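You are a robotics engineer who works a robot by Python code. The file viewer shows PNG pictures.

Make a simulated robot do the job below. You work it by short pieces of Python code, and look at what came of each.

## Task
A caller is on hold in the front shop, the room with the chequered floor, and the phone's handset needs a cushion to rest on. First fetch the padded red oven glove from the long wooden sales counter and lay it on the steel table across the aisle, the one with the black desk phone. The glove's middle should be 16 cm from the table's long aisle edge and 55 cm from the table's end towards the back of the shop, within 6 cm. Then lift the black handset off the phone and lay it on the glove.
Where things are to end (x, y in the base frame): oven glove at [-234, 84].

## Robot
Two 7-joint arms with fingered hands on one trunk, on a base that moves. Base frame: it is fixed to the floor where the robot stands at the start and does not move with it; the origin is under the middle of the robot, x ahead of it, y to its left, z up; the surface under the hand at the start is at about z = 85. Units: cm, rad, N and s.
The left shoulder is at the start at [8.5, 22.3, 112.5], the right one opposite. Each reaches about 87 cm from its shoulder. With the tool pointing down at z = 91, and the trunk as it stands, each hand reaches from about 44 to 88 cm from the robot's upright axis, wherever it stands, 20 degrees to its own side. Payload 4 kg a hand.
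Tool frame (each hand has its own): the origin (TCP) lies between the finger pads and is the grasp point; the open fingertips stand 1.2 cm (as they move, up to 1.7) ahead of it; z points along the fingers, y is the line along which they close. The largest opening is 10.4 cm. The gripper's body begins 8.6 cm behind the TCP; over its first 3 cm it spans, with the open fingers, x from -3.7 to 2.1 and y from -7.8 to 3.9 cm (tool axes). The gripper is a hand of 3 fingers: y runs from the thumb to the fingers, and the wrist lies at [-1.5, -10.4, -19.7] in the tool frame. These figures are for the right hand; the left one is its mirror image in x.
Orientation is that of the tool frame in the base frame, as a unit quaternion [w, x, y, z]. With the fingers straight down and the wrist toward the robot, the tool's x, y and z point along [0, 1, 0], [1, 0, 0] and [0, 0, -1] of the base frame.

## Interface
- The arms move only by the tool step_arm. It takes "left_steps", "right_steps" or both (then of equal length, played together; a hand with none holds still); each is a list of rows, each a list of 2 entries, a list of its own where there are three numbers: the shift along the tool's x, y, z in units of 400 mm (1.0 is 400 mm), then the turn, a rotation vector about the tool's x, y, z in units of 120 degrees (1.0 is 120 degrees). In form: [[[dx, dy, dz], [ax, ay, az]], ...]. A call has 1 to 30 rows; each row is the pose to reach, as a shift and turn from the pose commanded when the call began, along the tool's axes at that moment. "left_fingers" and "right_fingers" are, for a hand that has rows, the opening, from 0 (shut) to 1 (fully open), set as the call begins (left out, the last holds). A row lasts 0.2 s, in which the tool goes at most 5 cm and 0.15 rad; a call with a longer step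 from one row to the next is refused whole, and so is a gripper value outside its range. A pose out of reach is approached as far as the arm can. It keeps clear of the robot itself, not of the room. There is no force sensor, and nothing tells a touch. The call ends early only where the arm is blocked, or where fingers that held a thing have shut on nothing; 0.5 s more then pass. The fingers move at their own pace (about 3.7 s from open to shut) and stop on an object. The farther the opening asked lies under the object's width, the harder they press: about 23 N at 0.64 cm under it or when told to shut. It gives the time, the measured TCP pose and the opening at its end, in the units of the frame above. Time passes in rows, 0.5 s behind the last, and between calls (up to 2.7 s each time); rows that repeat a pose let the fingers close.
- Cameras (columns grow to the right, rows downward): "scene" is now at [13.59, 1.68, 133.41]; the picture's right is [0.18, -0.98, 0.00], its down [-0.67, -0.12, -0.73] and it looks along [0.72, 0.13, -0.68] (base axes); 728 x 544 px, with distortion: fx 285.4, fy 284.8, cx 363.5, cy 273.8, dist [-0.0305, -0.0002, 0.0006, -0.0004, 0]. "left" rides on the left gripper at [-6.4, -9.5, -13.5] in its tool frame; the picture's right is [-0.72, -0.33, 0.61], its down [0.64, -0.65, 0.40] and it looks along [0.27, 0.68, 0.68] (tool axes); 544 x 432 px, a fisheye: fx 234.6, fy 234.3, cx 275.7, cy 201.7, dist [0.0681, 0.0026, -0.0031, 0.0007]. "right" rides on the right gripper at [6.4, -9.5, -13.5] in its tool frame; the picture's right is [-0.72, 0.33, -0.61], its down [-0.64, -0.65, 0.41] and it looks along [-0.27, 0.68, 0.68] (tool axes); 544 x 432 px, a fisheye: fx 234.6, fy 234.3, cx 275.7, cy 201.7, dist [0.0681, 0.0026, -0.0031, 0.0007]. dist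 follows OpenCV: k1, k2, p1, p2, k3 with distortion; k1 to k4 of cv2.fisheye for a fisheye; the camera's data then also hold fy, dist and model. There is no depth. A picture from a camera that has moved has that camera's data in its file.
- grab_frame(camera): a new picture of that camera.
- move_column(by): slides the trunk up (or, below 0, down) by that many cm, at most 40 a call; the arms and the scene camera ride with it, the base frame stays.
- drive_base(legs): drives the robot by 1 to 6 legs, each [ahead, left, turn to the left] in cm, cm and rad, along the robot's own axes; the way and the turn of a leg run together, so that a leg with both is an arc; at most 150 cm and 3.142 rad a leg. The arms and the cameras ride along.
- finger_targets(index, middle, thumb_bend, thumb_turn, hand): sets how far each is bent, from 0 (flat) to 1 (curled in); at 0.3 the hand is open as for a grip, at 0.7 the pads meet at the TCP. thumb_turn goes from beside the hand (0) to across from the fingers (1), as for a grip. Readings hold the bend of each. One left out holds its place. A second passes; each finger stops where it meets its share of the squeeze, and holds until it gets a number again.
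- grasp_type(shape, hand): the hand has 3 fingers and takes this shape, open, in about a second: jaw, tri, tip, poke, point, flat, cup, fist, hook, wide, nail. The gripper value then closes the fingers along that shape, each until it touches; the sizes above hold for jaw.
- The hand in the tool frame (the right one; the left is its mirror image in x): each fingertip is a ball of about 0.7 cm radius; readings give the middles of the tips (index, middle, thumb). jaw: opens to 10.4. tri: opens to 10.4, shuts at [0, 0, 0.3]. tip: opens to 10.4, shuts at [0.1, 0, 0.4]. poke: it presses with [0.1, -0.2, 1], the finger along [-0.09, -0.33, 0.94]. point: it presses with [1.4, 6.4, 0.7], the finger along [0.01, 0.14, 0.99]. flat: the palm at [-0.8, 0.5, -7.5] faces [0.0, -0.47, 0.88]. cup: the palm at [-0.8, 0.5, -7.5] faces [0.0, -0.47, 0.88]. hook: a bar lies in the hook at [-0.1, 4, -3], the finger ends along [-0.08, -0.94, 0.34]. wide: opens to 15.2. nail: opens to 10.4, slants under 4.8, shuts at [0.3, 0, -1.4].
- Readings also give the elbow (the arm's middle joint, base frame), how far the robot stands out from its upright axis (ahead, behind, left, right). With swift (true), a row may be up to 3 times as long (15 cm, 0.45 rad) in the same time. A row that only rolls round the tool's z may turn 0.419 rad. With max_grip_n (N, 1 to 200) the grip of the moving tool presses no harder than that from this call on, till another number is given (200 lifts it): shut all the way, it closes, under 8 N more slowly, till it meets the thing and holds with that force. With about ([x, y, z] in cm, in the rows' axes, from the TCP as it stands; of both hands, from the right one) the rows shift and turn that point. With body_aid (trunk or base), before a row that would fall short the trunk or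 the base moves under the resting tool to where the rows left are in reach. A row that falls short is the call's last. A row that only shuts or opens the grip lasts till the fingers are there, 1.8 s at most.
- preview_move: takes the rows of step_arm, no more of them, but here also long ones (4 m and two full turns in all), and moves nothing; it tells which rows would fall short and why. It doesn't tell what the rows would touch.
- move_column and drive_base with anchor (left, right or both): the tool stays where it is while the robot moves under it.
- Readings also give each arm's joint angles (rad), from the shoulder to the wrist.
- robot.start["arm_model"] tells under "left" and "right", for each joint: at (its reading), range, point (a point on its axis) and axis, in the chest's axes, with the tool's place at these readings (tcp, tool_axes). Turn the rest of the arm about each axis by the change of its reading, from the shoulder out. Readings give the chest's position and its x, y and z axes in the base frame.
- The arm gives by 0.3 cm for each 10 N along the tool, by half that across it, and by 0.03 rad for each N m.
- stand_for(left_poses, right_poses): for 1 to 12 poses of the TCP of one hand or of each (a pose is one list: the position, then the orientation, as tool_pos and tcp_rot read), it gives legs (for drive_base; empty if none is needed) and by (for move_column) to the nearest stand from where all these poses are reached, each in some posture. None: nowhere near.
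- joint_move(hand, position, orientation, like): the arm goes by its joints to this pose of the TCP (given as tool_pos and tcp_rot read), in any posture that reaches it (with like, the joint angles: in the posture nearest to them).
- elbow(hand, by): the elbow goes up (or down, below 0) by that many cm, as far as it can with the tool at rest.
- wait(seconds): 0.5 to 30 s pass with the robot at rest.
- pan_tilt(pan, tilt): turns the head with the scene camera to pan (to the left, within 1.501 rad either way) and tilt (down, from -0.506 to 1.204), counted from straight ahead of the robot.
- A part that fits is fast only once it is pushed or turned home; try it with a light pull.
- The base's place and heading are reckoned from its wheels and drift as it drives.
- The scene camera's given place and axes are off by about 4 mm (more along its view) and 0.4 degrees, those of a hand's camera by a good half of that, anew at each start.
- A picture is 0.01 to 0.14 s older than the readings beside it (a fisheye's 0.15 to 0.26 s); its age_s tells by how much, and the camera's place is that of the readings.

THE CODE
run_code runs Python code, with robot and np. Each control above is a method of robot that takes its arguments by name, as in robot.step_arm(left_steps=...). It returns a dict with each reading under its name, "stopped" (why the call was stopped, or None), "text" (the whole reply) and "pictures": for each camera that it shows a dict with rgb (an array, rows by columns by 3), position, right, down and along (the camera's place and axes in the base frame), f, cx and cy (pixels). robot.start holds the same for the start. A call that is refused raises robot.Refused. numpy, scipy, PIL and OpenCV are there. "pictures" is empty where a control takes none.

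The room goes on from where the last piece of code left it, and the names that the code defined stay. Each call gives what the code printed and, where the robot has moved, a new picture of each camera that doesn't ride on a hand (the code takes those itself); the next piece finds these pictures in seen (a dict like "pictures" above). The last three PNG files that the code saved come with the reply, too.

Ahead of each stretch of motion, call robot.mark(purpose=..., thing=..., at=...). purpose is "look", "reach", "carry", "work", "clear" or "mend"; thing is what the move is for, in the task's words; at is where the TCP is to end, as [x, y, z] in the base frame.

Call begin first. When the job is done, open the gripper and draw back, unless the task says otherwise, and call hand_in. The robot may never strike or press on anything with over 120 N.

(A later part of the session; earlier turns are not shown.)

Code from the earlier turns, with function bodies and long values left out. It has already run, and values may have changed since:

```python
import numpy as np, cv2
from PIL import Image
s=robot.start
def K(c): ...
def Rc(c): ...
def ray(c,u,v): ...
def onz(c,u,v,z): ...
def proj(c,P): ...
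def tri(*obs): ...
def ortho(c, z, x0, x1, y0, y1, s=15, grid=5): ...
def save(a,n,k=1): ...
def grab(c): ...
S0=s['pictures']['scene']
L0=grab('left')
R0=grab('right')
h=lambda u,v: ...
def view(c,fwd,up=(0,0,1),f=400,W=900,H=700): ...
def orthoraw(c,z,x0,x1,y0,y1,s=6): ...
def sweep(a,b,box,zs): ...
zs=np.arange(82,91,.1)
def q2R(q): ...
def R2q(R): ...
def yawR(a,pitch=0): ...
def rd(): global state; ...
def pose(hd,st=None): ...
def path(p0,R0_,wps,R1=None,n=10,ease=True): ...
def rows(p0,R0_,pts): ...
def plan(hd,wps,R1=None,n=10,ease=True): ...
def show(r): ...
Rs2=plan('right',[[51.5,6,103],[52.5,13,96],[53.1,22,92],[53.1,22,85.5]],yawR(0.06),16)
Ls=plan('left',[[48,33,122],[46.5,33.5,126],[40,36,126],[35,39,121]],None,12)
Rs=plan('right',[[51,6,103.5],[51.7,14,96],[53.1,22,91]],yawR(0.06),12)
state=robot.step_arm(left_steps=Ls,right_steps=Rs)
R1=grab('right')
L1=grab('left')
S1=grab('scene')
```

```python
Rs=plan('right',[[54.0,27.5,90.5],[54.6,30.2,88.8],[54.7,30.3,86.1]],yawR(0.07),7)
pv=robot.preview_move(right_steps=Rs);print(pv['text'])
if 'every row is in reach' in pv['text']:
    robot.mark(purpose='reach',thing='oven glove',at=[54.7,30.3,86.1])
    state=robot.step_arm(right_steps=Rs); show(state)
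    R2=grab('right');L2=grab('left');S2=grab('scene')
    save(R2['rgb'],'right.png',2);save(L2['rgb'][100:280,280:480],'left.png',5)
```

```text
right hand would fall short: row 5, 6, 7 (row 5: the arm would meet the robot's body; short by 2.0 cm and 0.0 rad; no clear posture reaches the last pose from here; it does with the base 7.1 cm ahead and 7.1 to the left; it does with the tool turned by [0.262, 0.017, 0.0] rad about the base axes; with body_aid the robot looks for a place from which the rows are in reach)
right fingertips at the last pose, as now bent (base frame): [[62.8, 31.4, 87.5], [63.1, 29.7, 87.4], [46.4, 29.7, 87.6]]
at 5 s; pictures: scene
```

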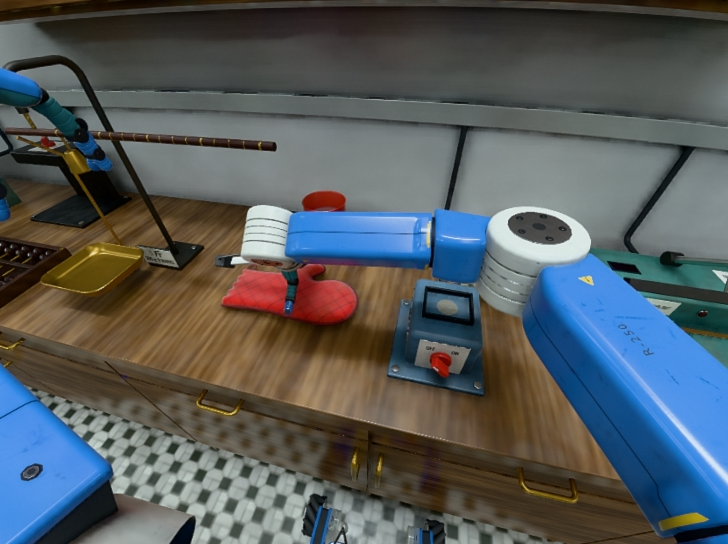

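```python
robot.mark(purpose='reach',thing='oven glove',at=[54.7,30.3,86.1])
state=robot.drive_base(legs=[[0,8.5,0]]); show(state)
R2=grab('right');L2=grab('left');S2=grab('scene')
save(np.concatenate([ortho(c,86.7,30,75,0,45,12) for c in (S2,L2,R2)],1),'o.png')
save(R2['rgb'],'right.png',2)
```

```text
time: 6.3
left_tool_pos: [34.84, 47.65, 121.0]
left_tcp_rot: [0.002, 0.706, 0.708, -0.003]
left_width: 10.38
left_shape: jaw
left_bend: [0.3, 0.3, 0.3, 0.97]
left_fingertips: [[-0.55, 5.82, 0.24], [1.14, 5.9, 0.41], [-0.03, -5.94, 0.2]]
left_joint angles: [1.323, 2.37, -0.705, 2.121, 2.154, -1.34, 0.335]
left_elbow: [-3.72, 56.43, 127.21]
right_tool_pos: [52.92, 30.62, 91.15]
right_tcp_rot: [0.001, 0.684, 0.729, 0.0]
right_width: 15.17
right_shape: wide
right_bend: [0.14, 0.16, 0.0, 1.0]
right_fingertips: [[0.55, 8.18, -1.39], [-1.14, 8.26, -1.33], [0.03, -8.28, -1.5]]
right_joint angles: [1.628, 0.105, -1.346, 1.382, -2.21, 1.477, -1.559]
right_elbow: [39.52, -3.81, 113.66]
trunk travel left (down, up): [-53.4, 40.6]
robot x, y, heading: [-0.02, 8.28, 0.002]
stands out: [62.6, 30.8, 56.4, 30.9]
chest position: [0.23, 9.03, 111.79]
chest axes: [[1.0, 0.0019, -0.0018], [-0.0019, 1.0, -0.0043], [0.0018, 0.0043, 1.0]]
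head pan, tilt: [0.182, 0.745]
at 6 s; pictures: scene, o.png, right.png
```

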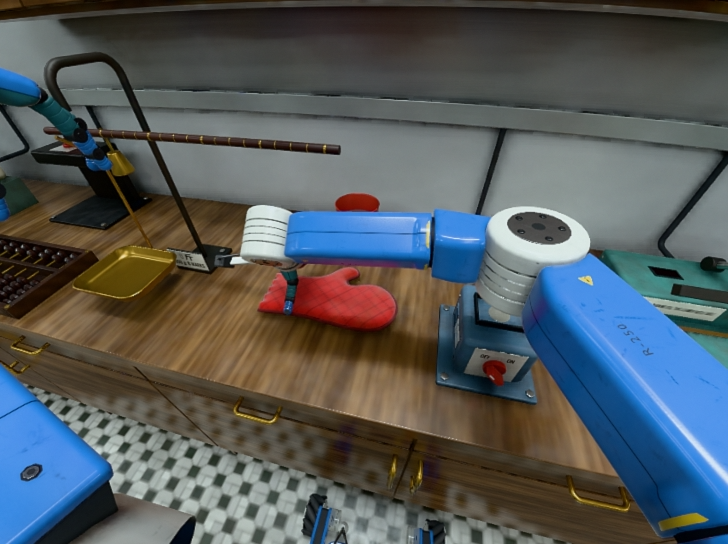

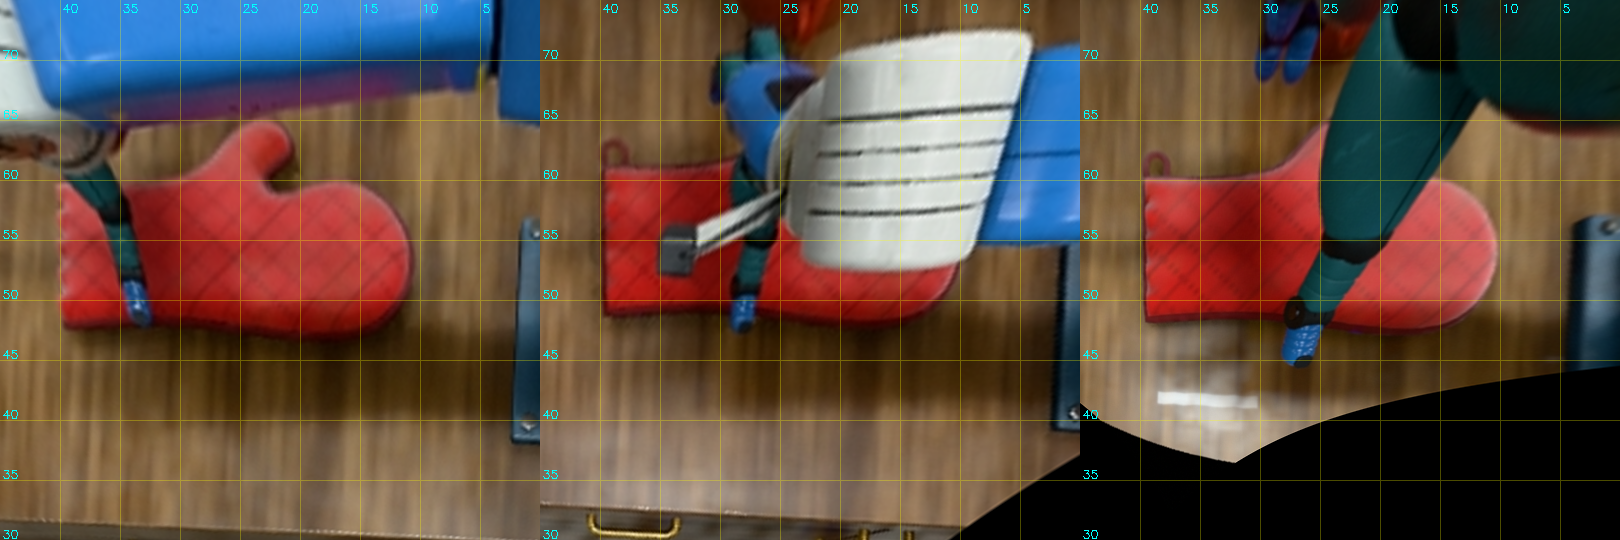

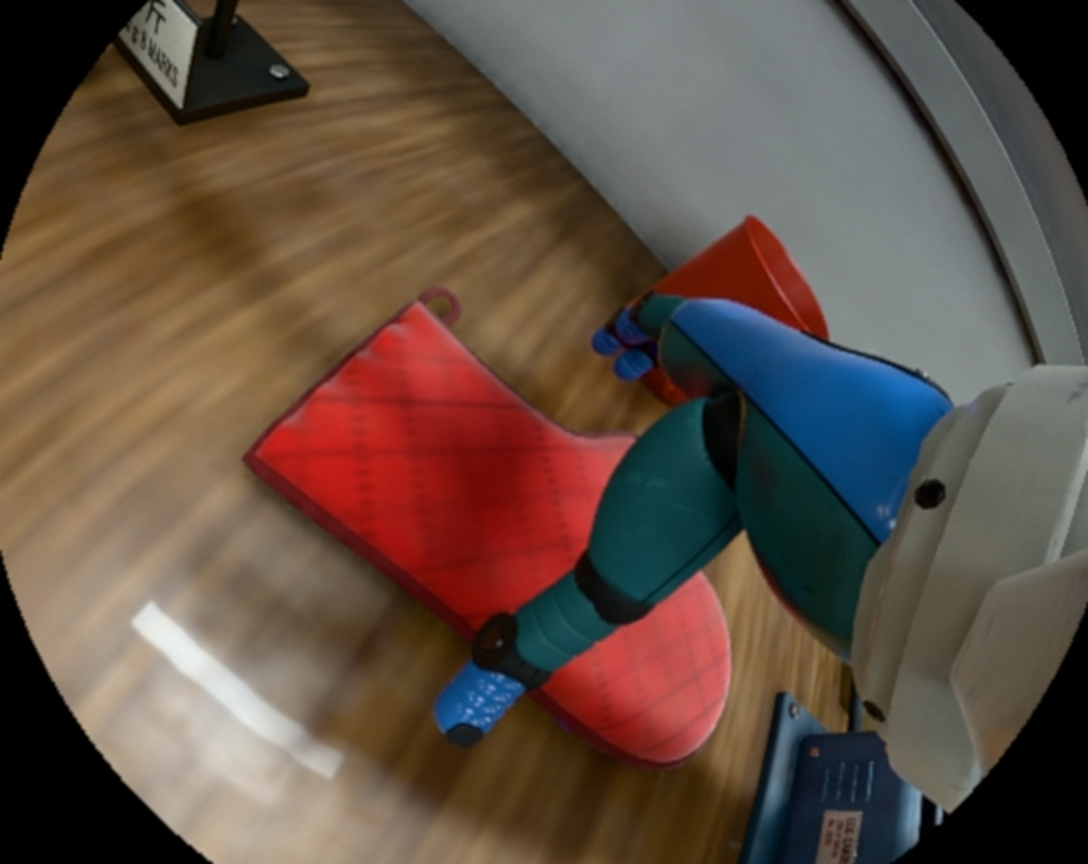

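```python
Rs=plan('right',[[54.4,30.3,88.8],[54.7,30.2,86.05]],yawR(0.07),5)
pv=robot.preview_move(right_steps=Rs);print(pv['text'])
if 'every row is in reach' in pv['text']:
    state=robot.step_arm(right_steps=Rs); show(state)
    R3=grab('right');L3=grab('left');S3=grab('scene')
    save(R3['rgb'],'right.png',2);save(L3['rgb'][100:280,280:480],'left.png',5)
```

```text
every row is in reach
right fingertips at the last pose, as now bent (base frame): [[62.8, 31.2, 87.5], [63.0, 29.6, 87.4], [46.4, 29.5, 87.6]]
time: 7.6
left_tool_pos: [34.92, 47.35, 121.16]
left_tcp_rot: [0.0, 0.706, 0.708, -0.003]
left_width: 10.38
left_shape: jaw
left_bend: [0.3, 0.3, 0.3, 0.97]
left_fingertips: [[-0.55, 5.82, 0.24], [1.14, 5.9, 0.41], [-0.03, -5.94, 0.2]]
left_joint angles: [1.321, 2.37, -0.705, 2.122, 2.154, -1.34, 0.335]
left_elbow: [-3.78, 56.78, 127.3]
right_tool_pos: [54.64, 29.93, 86.04]
right_tcp_rot: [0.0, 0.681, 0.732, -0.001]
right_width: 15.17
right_shape: wide
right_bend: [0.14, 0.16, 0.0, 1.0]
right_fingertips: [[0.55, 8.18, -1.39], [-1.14, 8.26, -1.33], [0.03, -8.28, -1.5]]
right_joint angles: [1.56, 0.079, -1.422, 1.304, -2.26, 1.372, -1.571]
right_elbow: [39.65, -4.08, 111.06]
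right joints allow a turn about the tool's z of: [0.524, -1.047]
trunk travel left (down, up): [-53.4, 40.6]
robot x, y, heading: [-0.13, 8.26, 0.004]
stands out: [64.4, 30.7, 56.2, 31.0]
chest position: [0.24, 8.7, 111.83]
chest axes: [[1.0, 0.0018, -0.0019], [-0.0018, 1.0, -0.0023], [0.0019, 0.0024, 1.0]]
head pan, tilt: [0.182, 0.745]
at 8 s; pictures: scene, right.png, left.png
```

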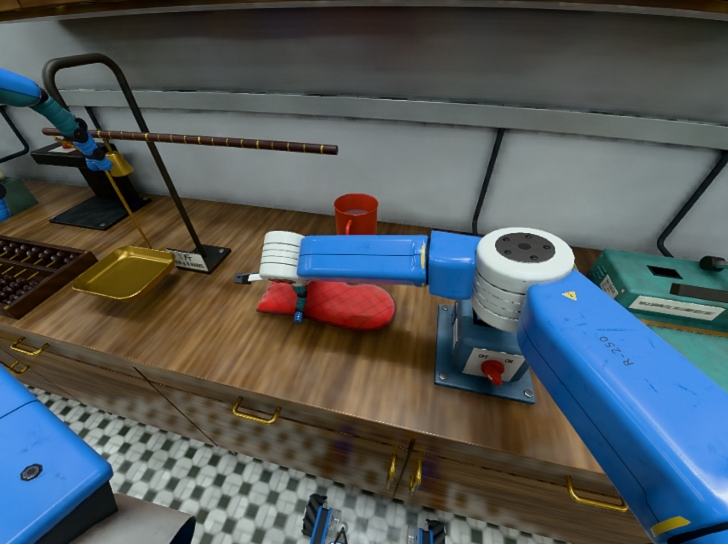

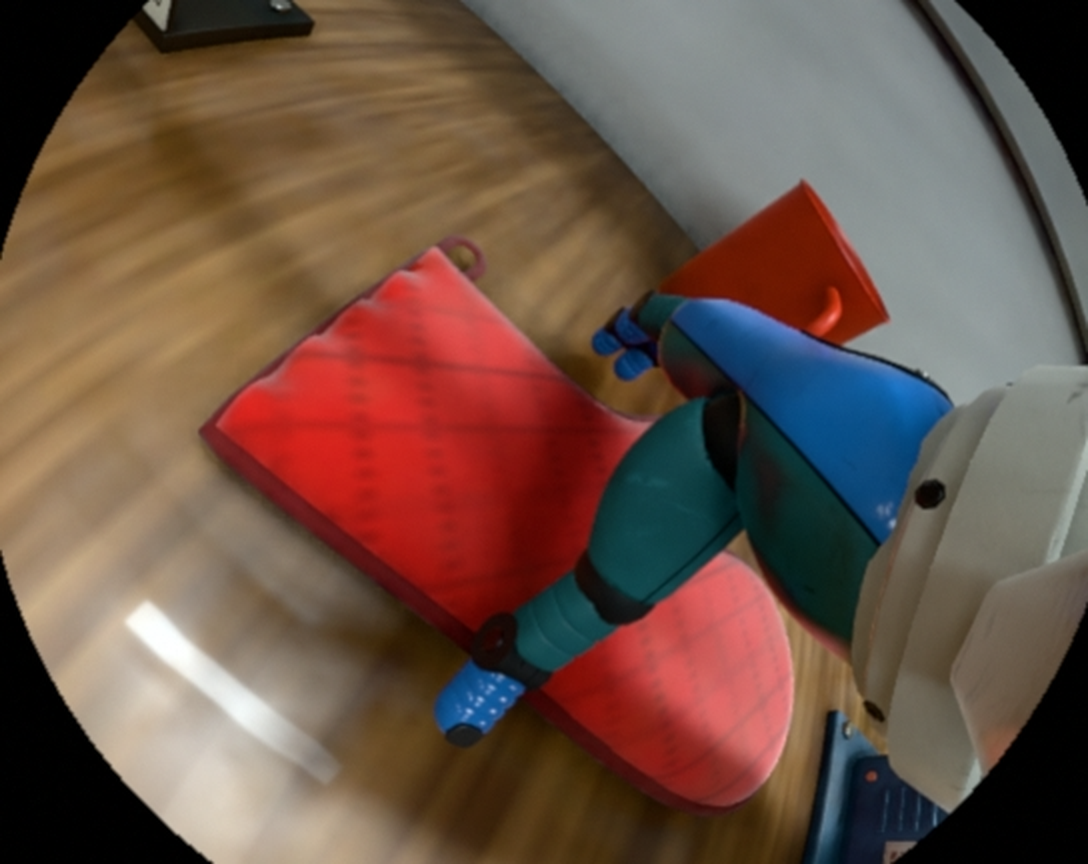

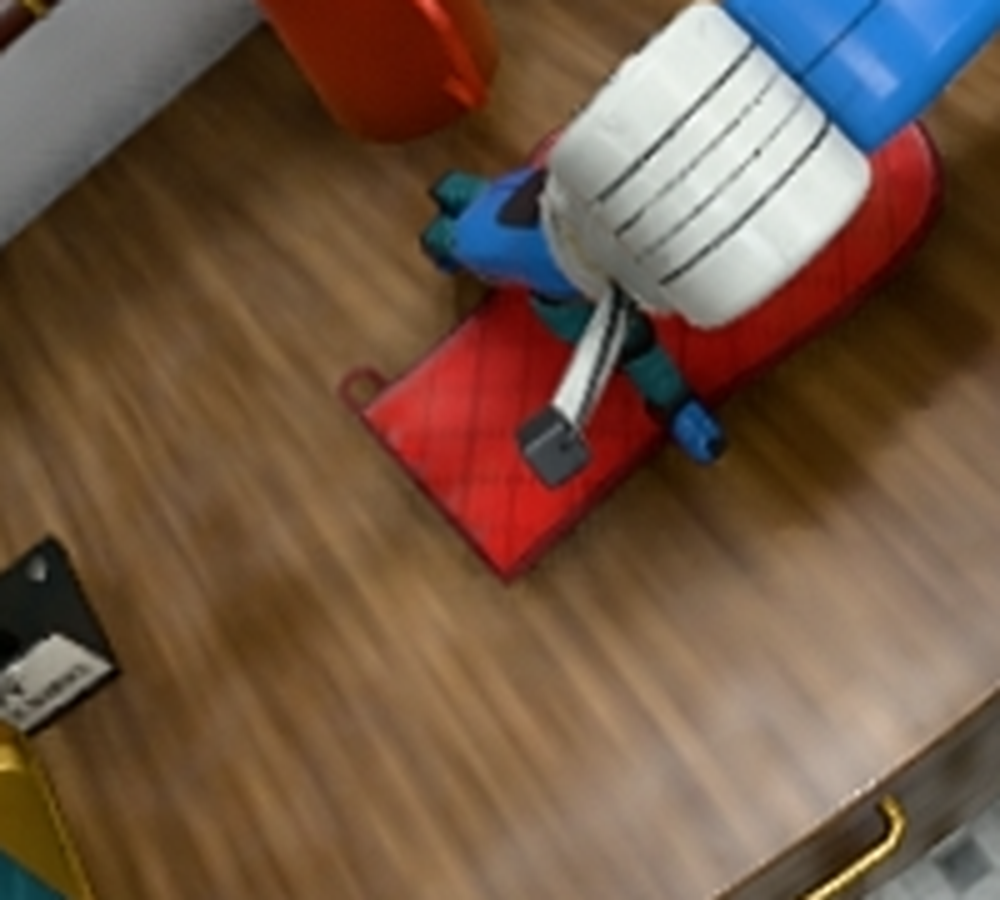

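```python
Z=[[0,0,0],[0,0,0]]
state=robot.step_arm(right_steps=[Z],right_fingers=0.62); show(state)
R4=grab('right');L4=grab('left');S4=grab('scene')
save(R4['rgb'],'right.png',2);save(L4['rgb'][100:280,280:480],'left.png',5)
```

```text
time: 9.1
left_tool_pos: [34.71, 47.27, 121.24]
left_tcp_rot: [-0.001, 0.706, 0.708, -0.001]
left_width: 10.38
left_shape: jaw
left_bend: [0.3, 0.3, 0.3, 0.97]
left_fingertips: [[-0.55, 5.82, 0.24], [1.14, 5.9, 0.41], [-0.03, -5.94, 0.2]]
left_joint angles: [1.321, 2.368, -0.705, 2.122, 2.154, -1.34, 0.335]
left_elbow: [-3.78, 56.78, 127.3]
right_tool_pos: [54.53, 30.01, 86.26]
right_tcp_rot: [0.0, 0.681, 0.732, -0.001]
right_width: 11.04
right_shape: wide
right_bend: [0.34, 0.28, 0.04, 0.97]
right_fingertips: [[0.57, 5.54, 0.5], [-1.11, 6.31, 0.26], [0.15, -6.89, -0.3]]
right_joint angles: [1.562, 0.08, -1.419, 1.306, -2.258, 1.374, -1.574]
right_elbow: [39.62, -3.86, 110.94]
right joints allow a turn about the tool's z of: [0.524, -1.047]
trunk travel left (down, up): [-53.4, 40.6]
robot x, y, heading: [-0.12, 8.26, 0.004]
stands out: [62.6, 30.7, 56.1, 31.0]
chest position: [0.15, 8.68, 111.87]
chest axes: [[1.0, 0.0018, -0.0012], [-0.0018, 1.0, -0.002], [0.0012, 0.002, 1.0]]
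head pan, tilt: [0.182, 0.745]
at 9 s; pictures: scene, right.png, left.png
```

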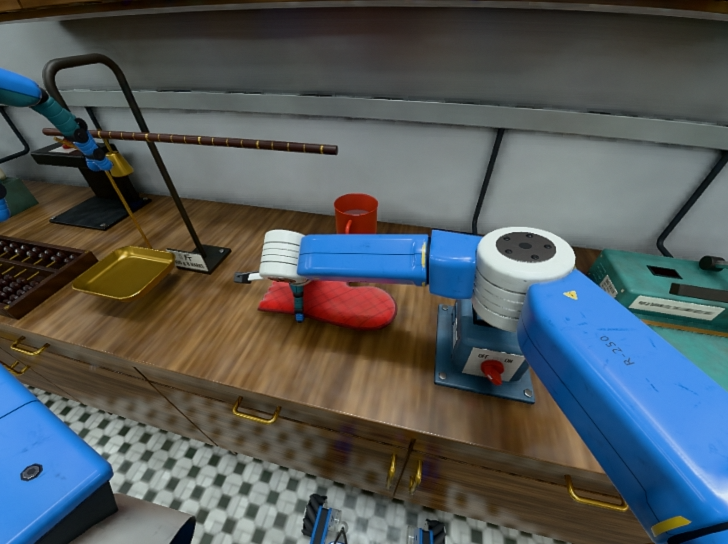

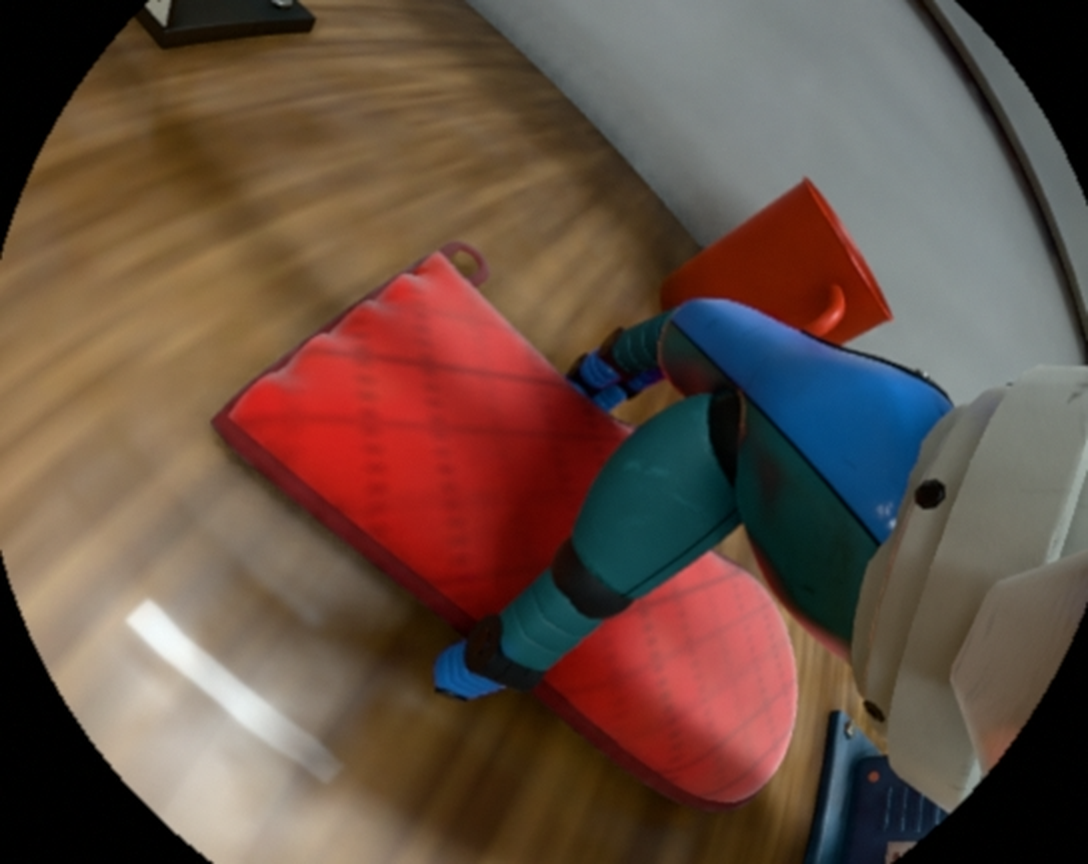

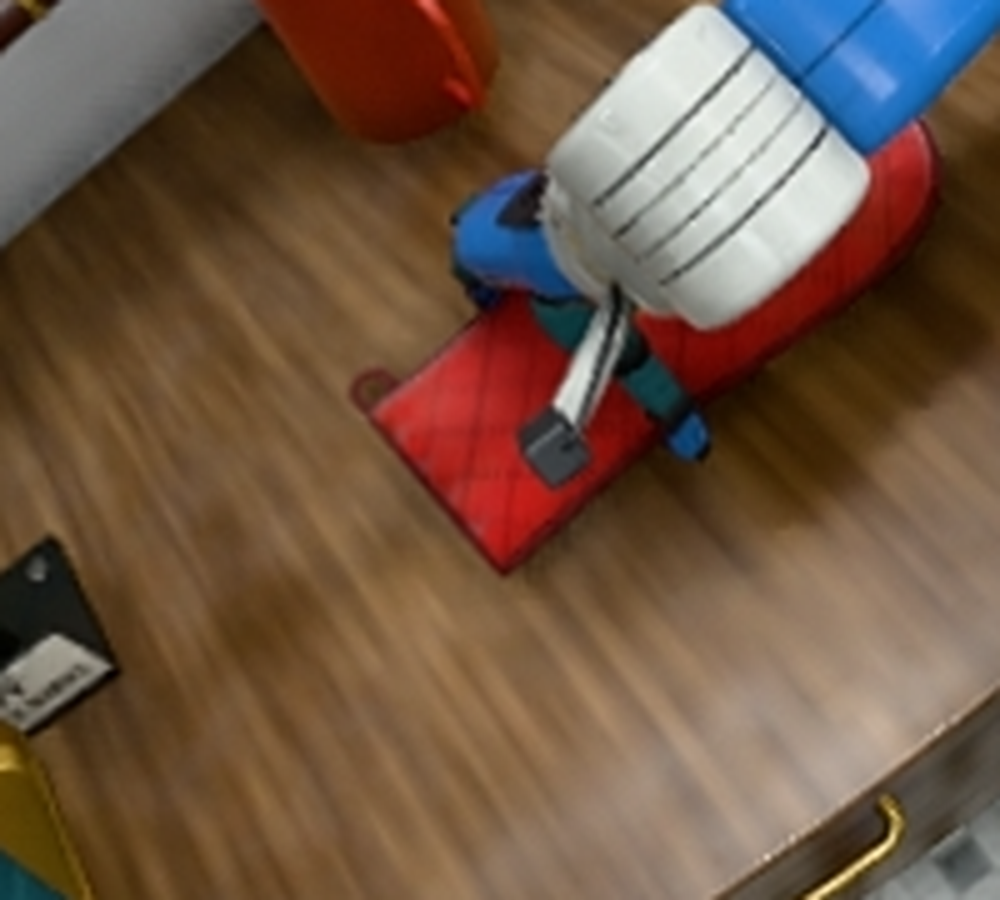

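```python
robot.mark(purpose='carry',thing='oven glove',at=[53.5,28.5,92.5])
Rs=plan('right',[[54.5,30,89],[53.5,28.5,92.5]],None,6)
state=robot.step_arm(right_steps=Rs); show(state)
R5=grab('right');L5=grab('left');S5=grab('scene')
save(R5['rgb'],'right.png',2);save(L5['rgb'][100:280,280:480],'left.png',5);save(S5['rgb'][200:360,220:440],'c.png',5)
```

```text
time: 11.1
left_tool_pos: [34.81, 47.39, 121.16]
left_tcp_rot: [0.0, 0.706, 0.708, -0.002]
left_width: 10.38
left_shape: jaw
left_bend: [0.3, 0.3, 0.3, 0.97]
left_fingertips: [[-0.55, 5.82, 0.24], [1.14, 5.9, 0.41], [-0.03, -5.94, 0.2]]
left_joint angles: [1.321, 2.368, -0.705, 2.121, 2.154, -1.34, 0.333]
left_elbow: [-3.78, 56.78, 127.3]
right_tool_pos: [53.65, 28.42, 92.31]
right_tcp_rot: [0.0, 0.682, 0.732, 0.0]
right_width: 8.86
right_shape: wide
right_bend: [0.38, 0.37, 0.37, 0.98]
right_fingertips: [[0.62, 4.57, 0.61], [-1.07, 4.95, 0.36], [-0.06, -4.64, 0.33]]
right_joint angles: [1.628, 0.173, -1.335, 1.44, -2.192, 1.478, -1.581]
right_elbow: [40.57, -5.91, 114.27]
right joints allow a turn about the tool's z of: [0.873, -1.047]
trunk travel left (down, up): [-53.4, 40.6]
robot x, y, heading: [-0.12, 8.26, 0.004]
stands out: [61.1, 30.7, 56.2, 31.1]
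chest position: [0.25, 8.66, 111.81]
chest axes: [[1.0, 0.0018, -0.0019], [-0.0018, 1.0, -0.0024], [0.0019, 0.0024, 1.0]]
head pan, tilt: [0.182, 0.745]
stopped in row 6 (right hand): the held thing left the tool; the commanded pose is now the measured one
at 11 s; pictures: scene, right.png, left.png, c.png
```

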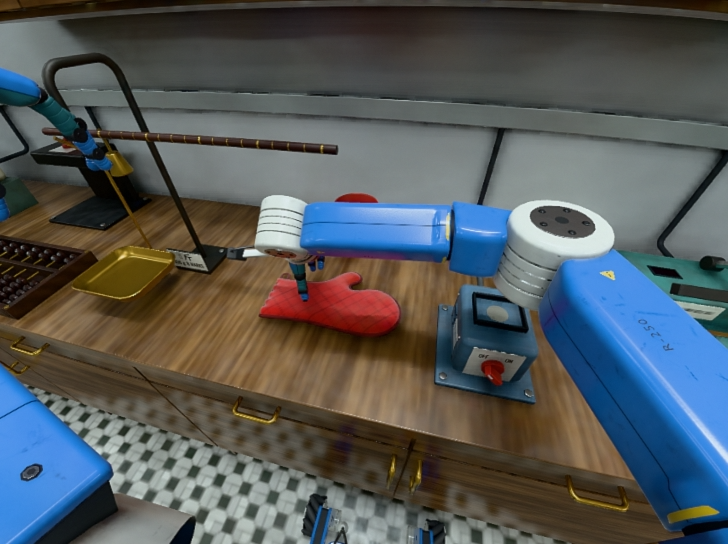

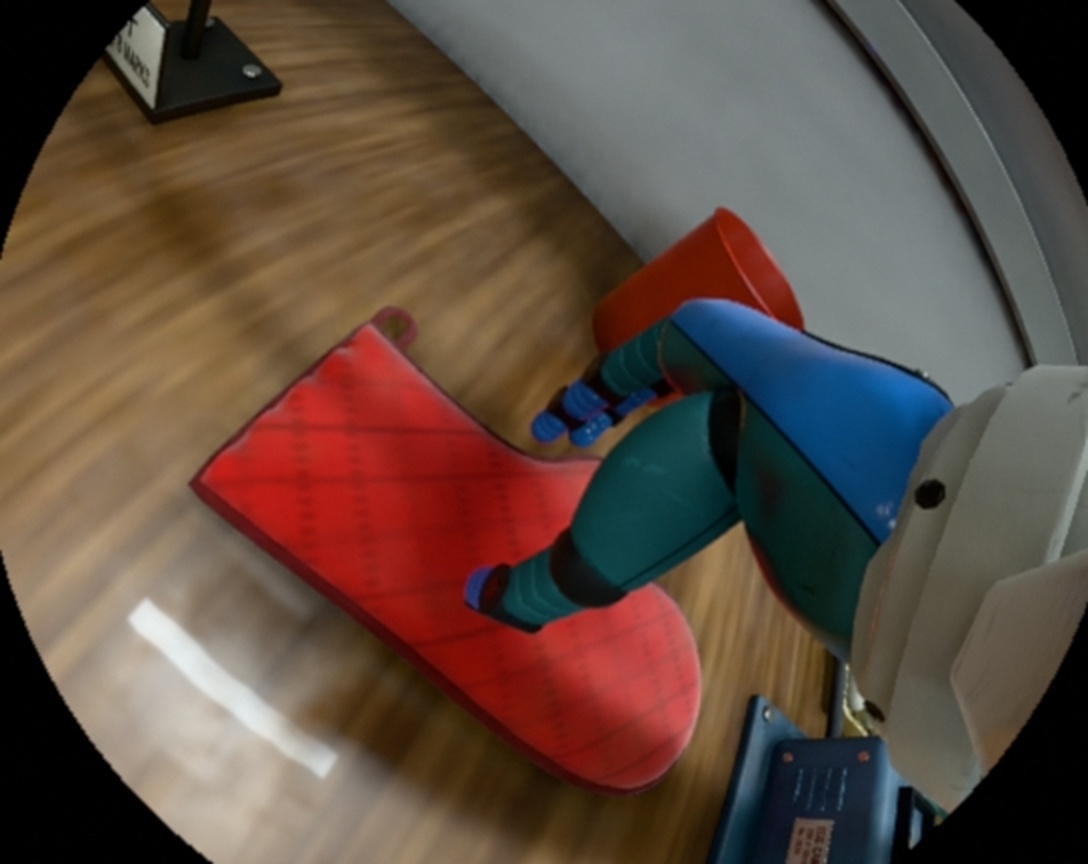

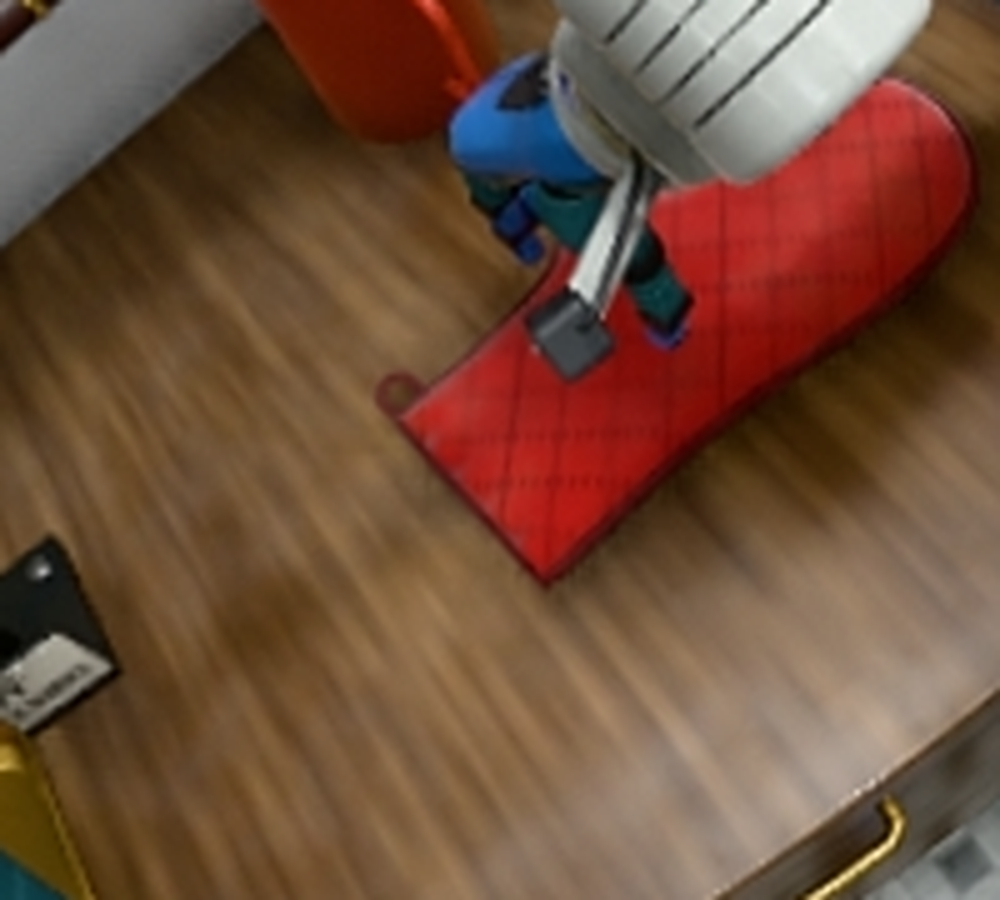

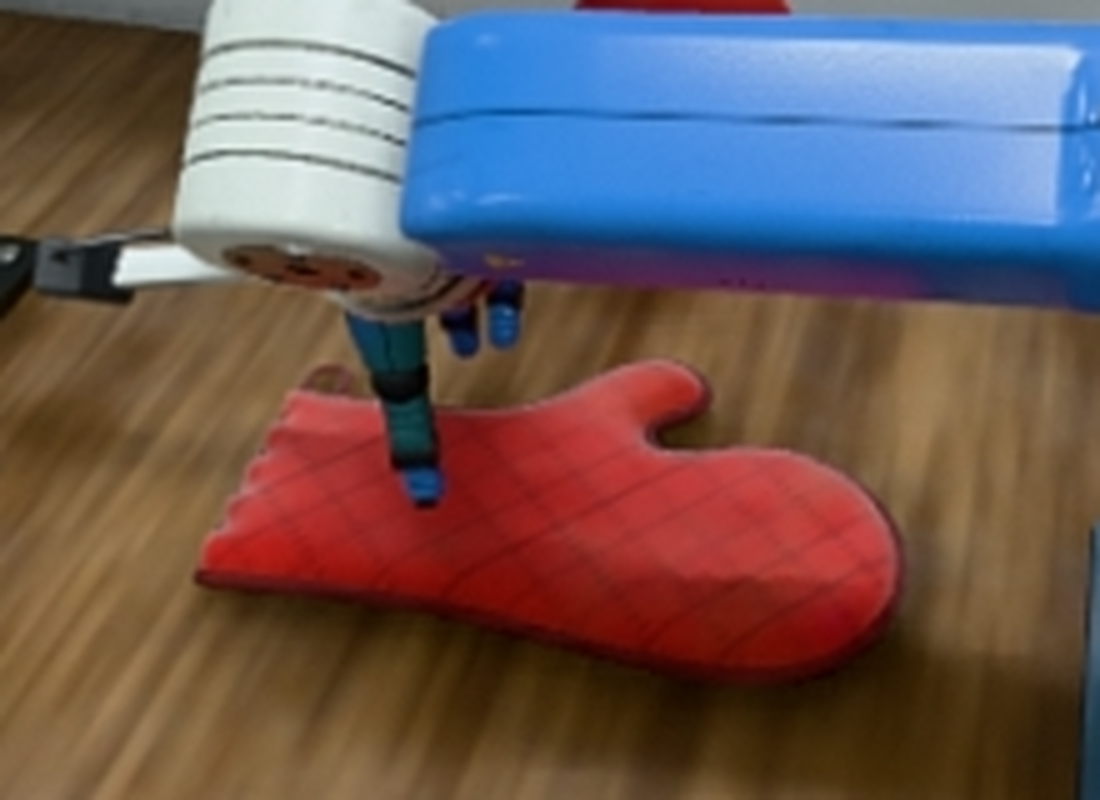

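```python
R5=grab('right');L5=grab('left');S5=grab('scene')
a=np.concatenate([ortho(c,86.7,42,70,5,43,14) for c in (R3,R4,R5)],1)
b=np.concatenate([ortho(c,86.7,42,70,5,43,14) for c in (L3,L4,L5)],1)
c_=np.concatenate([ortho(c,86.7,42,70,5,43,14) for c in (S3,S4,S5)],1)
save(np.concatenate([a,b,c_],0),'o.png')
x=np.stack([R3['rgb'][...,0],R4['rgb'][...,0],R4['rgb'][...,0]],2)
save(x[100:420,80:420],'c.png',3.5)
save(np.concatenate([R3['rgb'][260:390,190:330],R4['rgb'][260:390,190:330],R5['rgb'][230:360,190:330]],1),'d.png',4)
```

```text
at 11 s; pictures: o.png, c.png, d.png
```

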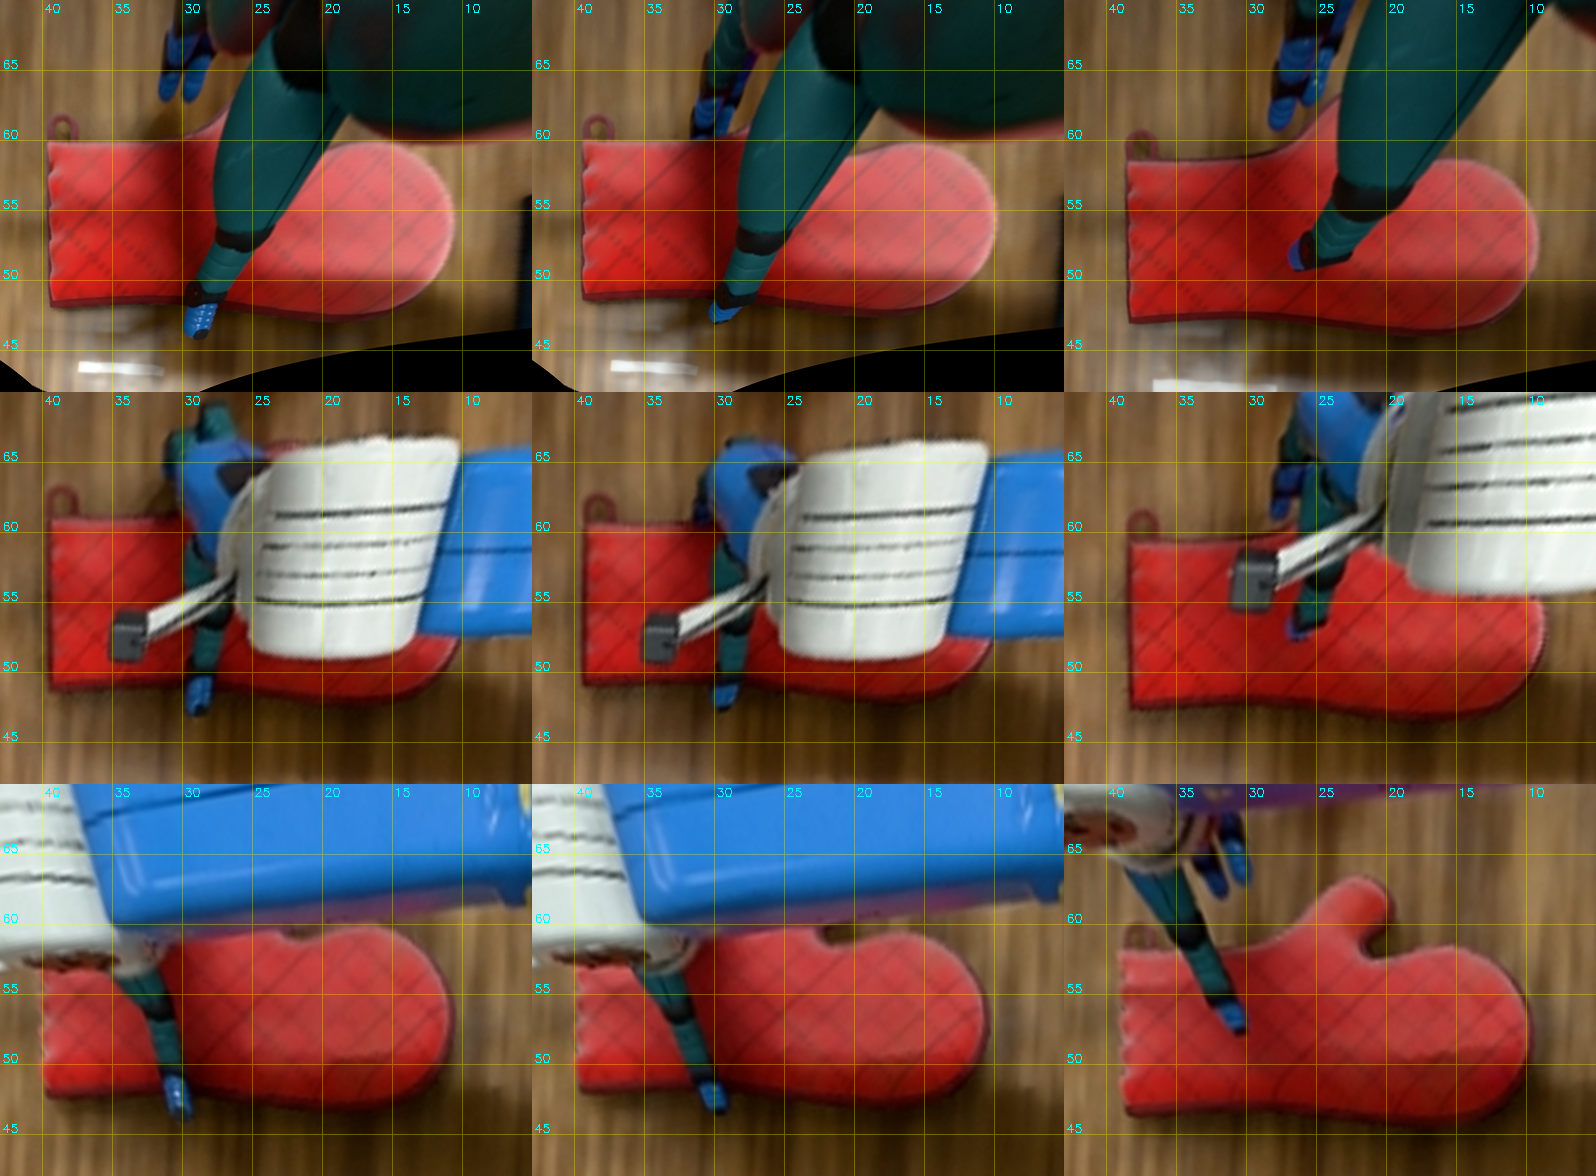

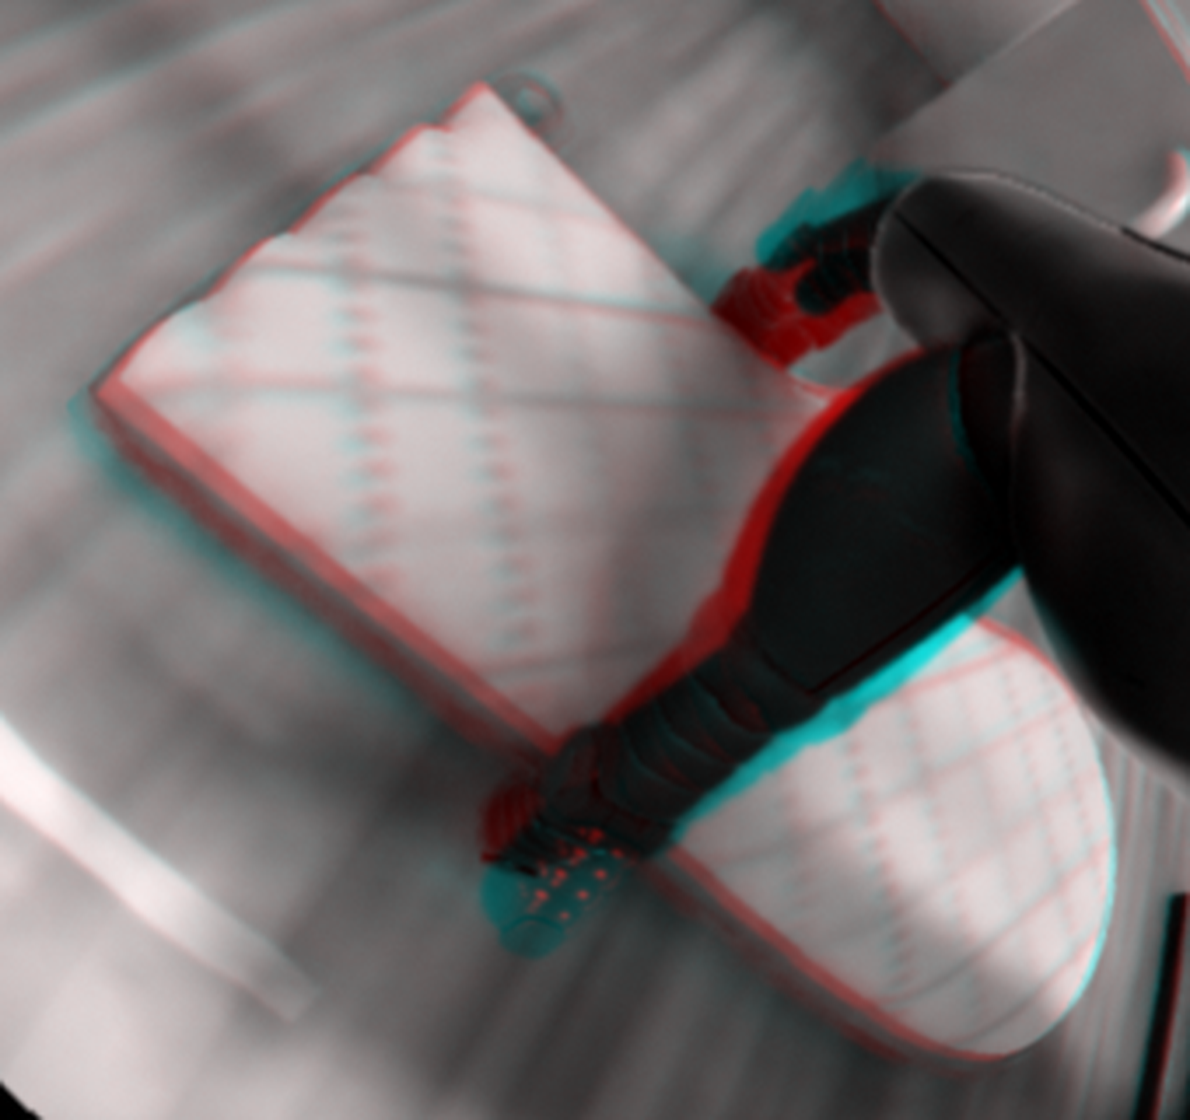

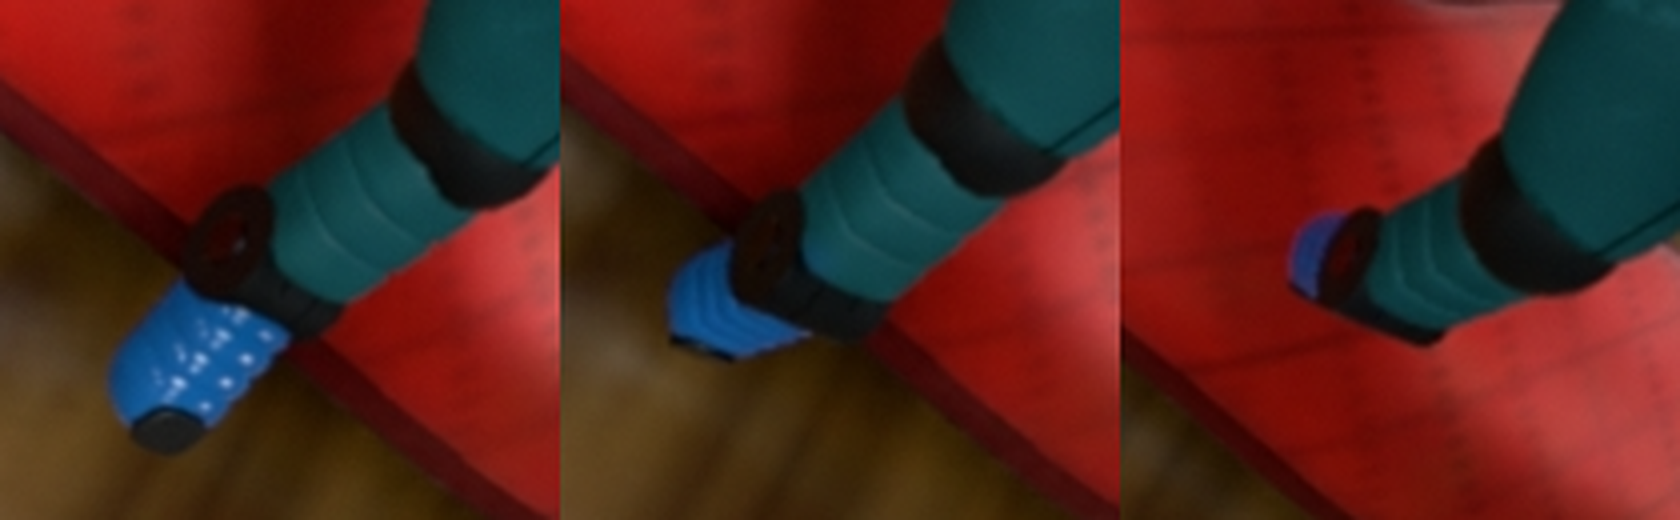

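```python
def crop(c,u0,v0,w,hh,k,pts=None):
    im=np.array(Image.fromarray(c['rgb'][v0:v0+hh,u0:u0+w]).resize((w*k,hh*k),Image.BICUBIC))
    im=(255*(im/255.)**0.7).astype(np.uint8)
    for u in range((u0+9)//10*10,u0+w,10):
        x=int((u-u0+.5)*k);cv2.line(im,(x,0),(x,6),(255,255,0),1);cv2.putText(im,str(u),(x-12,18),0,.4,(255,255,0),1)
    for v in range((v0+9)//10*10,v0+hh,10):
        y=int((v-v0+.5)*k);cv2.line(im,(0,y),(6,y),(255,255,0),1);cv2.putText(im,str(v),(8,y+4),0,.4,(255,255,0),1)
    if pts is not None:
        for u,v in proj(c,pts): cv2.circle(im,(int((u-u0+.5)*k),int((v-v0+.5)*k)),3,(0,255,0),-1)
    return im
save(np.concatenate([crop(R1,35,130,50,50,10),crop(R2,105,205,50,50,10),crop(R3,85,190,50,50,10)],1),'a.png')
p4=np.array([54.53,30.01,86.26]);Q4=q2R([0.0,0.681,0.732,-0.001])
t4=p4+Q4.apply([[0.57, 5.54, 0.5], [-1.11, 6.31, 0.26], [0.15, -6.89, -0.3]])
p5,Q5=pose('right');t5=p5+Q5.apply(state['right_fingertips'])
save(np.concatenate([np.concatenate([crop(R4,200,270,100,100,5,t4),crop(L4,390,155,50,50,10,t4),crop(S4,275,280,50,50,10,t4)],1),
np.concatenate([crop(R5,215,240,100,100,5,t5),crop(L5,372,127,50,50,10,t5),crop(S5,280,255,50,50,10,t5)],1)],0),'b.png')
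save(np.concatenate([crop(R3,250,135,100,100,5),crop(R4,250,135,100,100,5,t4),crop(R5,250,135,100,100,5,t5)],1),'c.png')
```

```text
at 11 s; pictures: a.png, b.png, c.png
```

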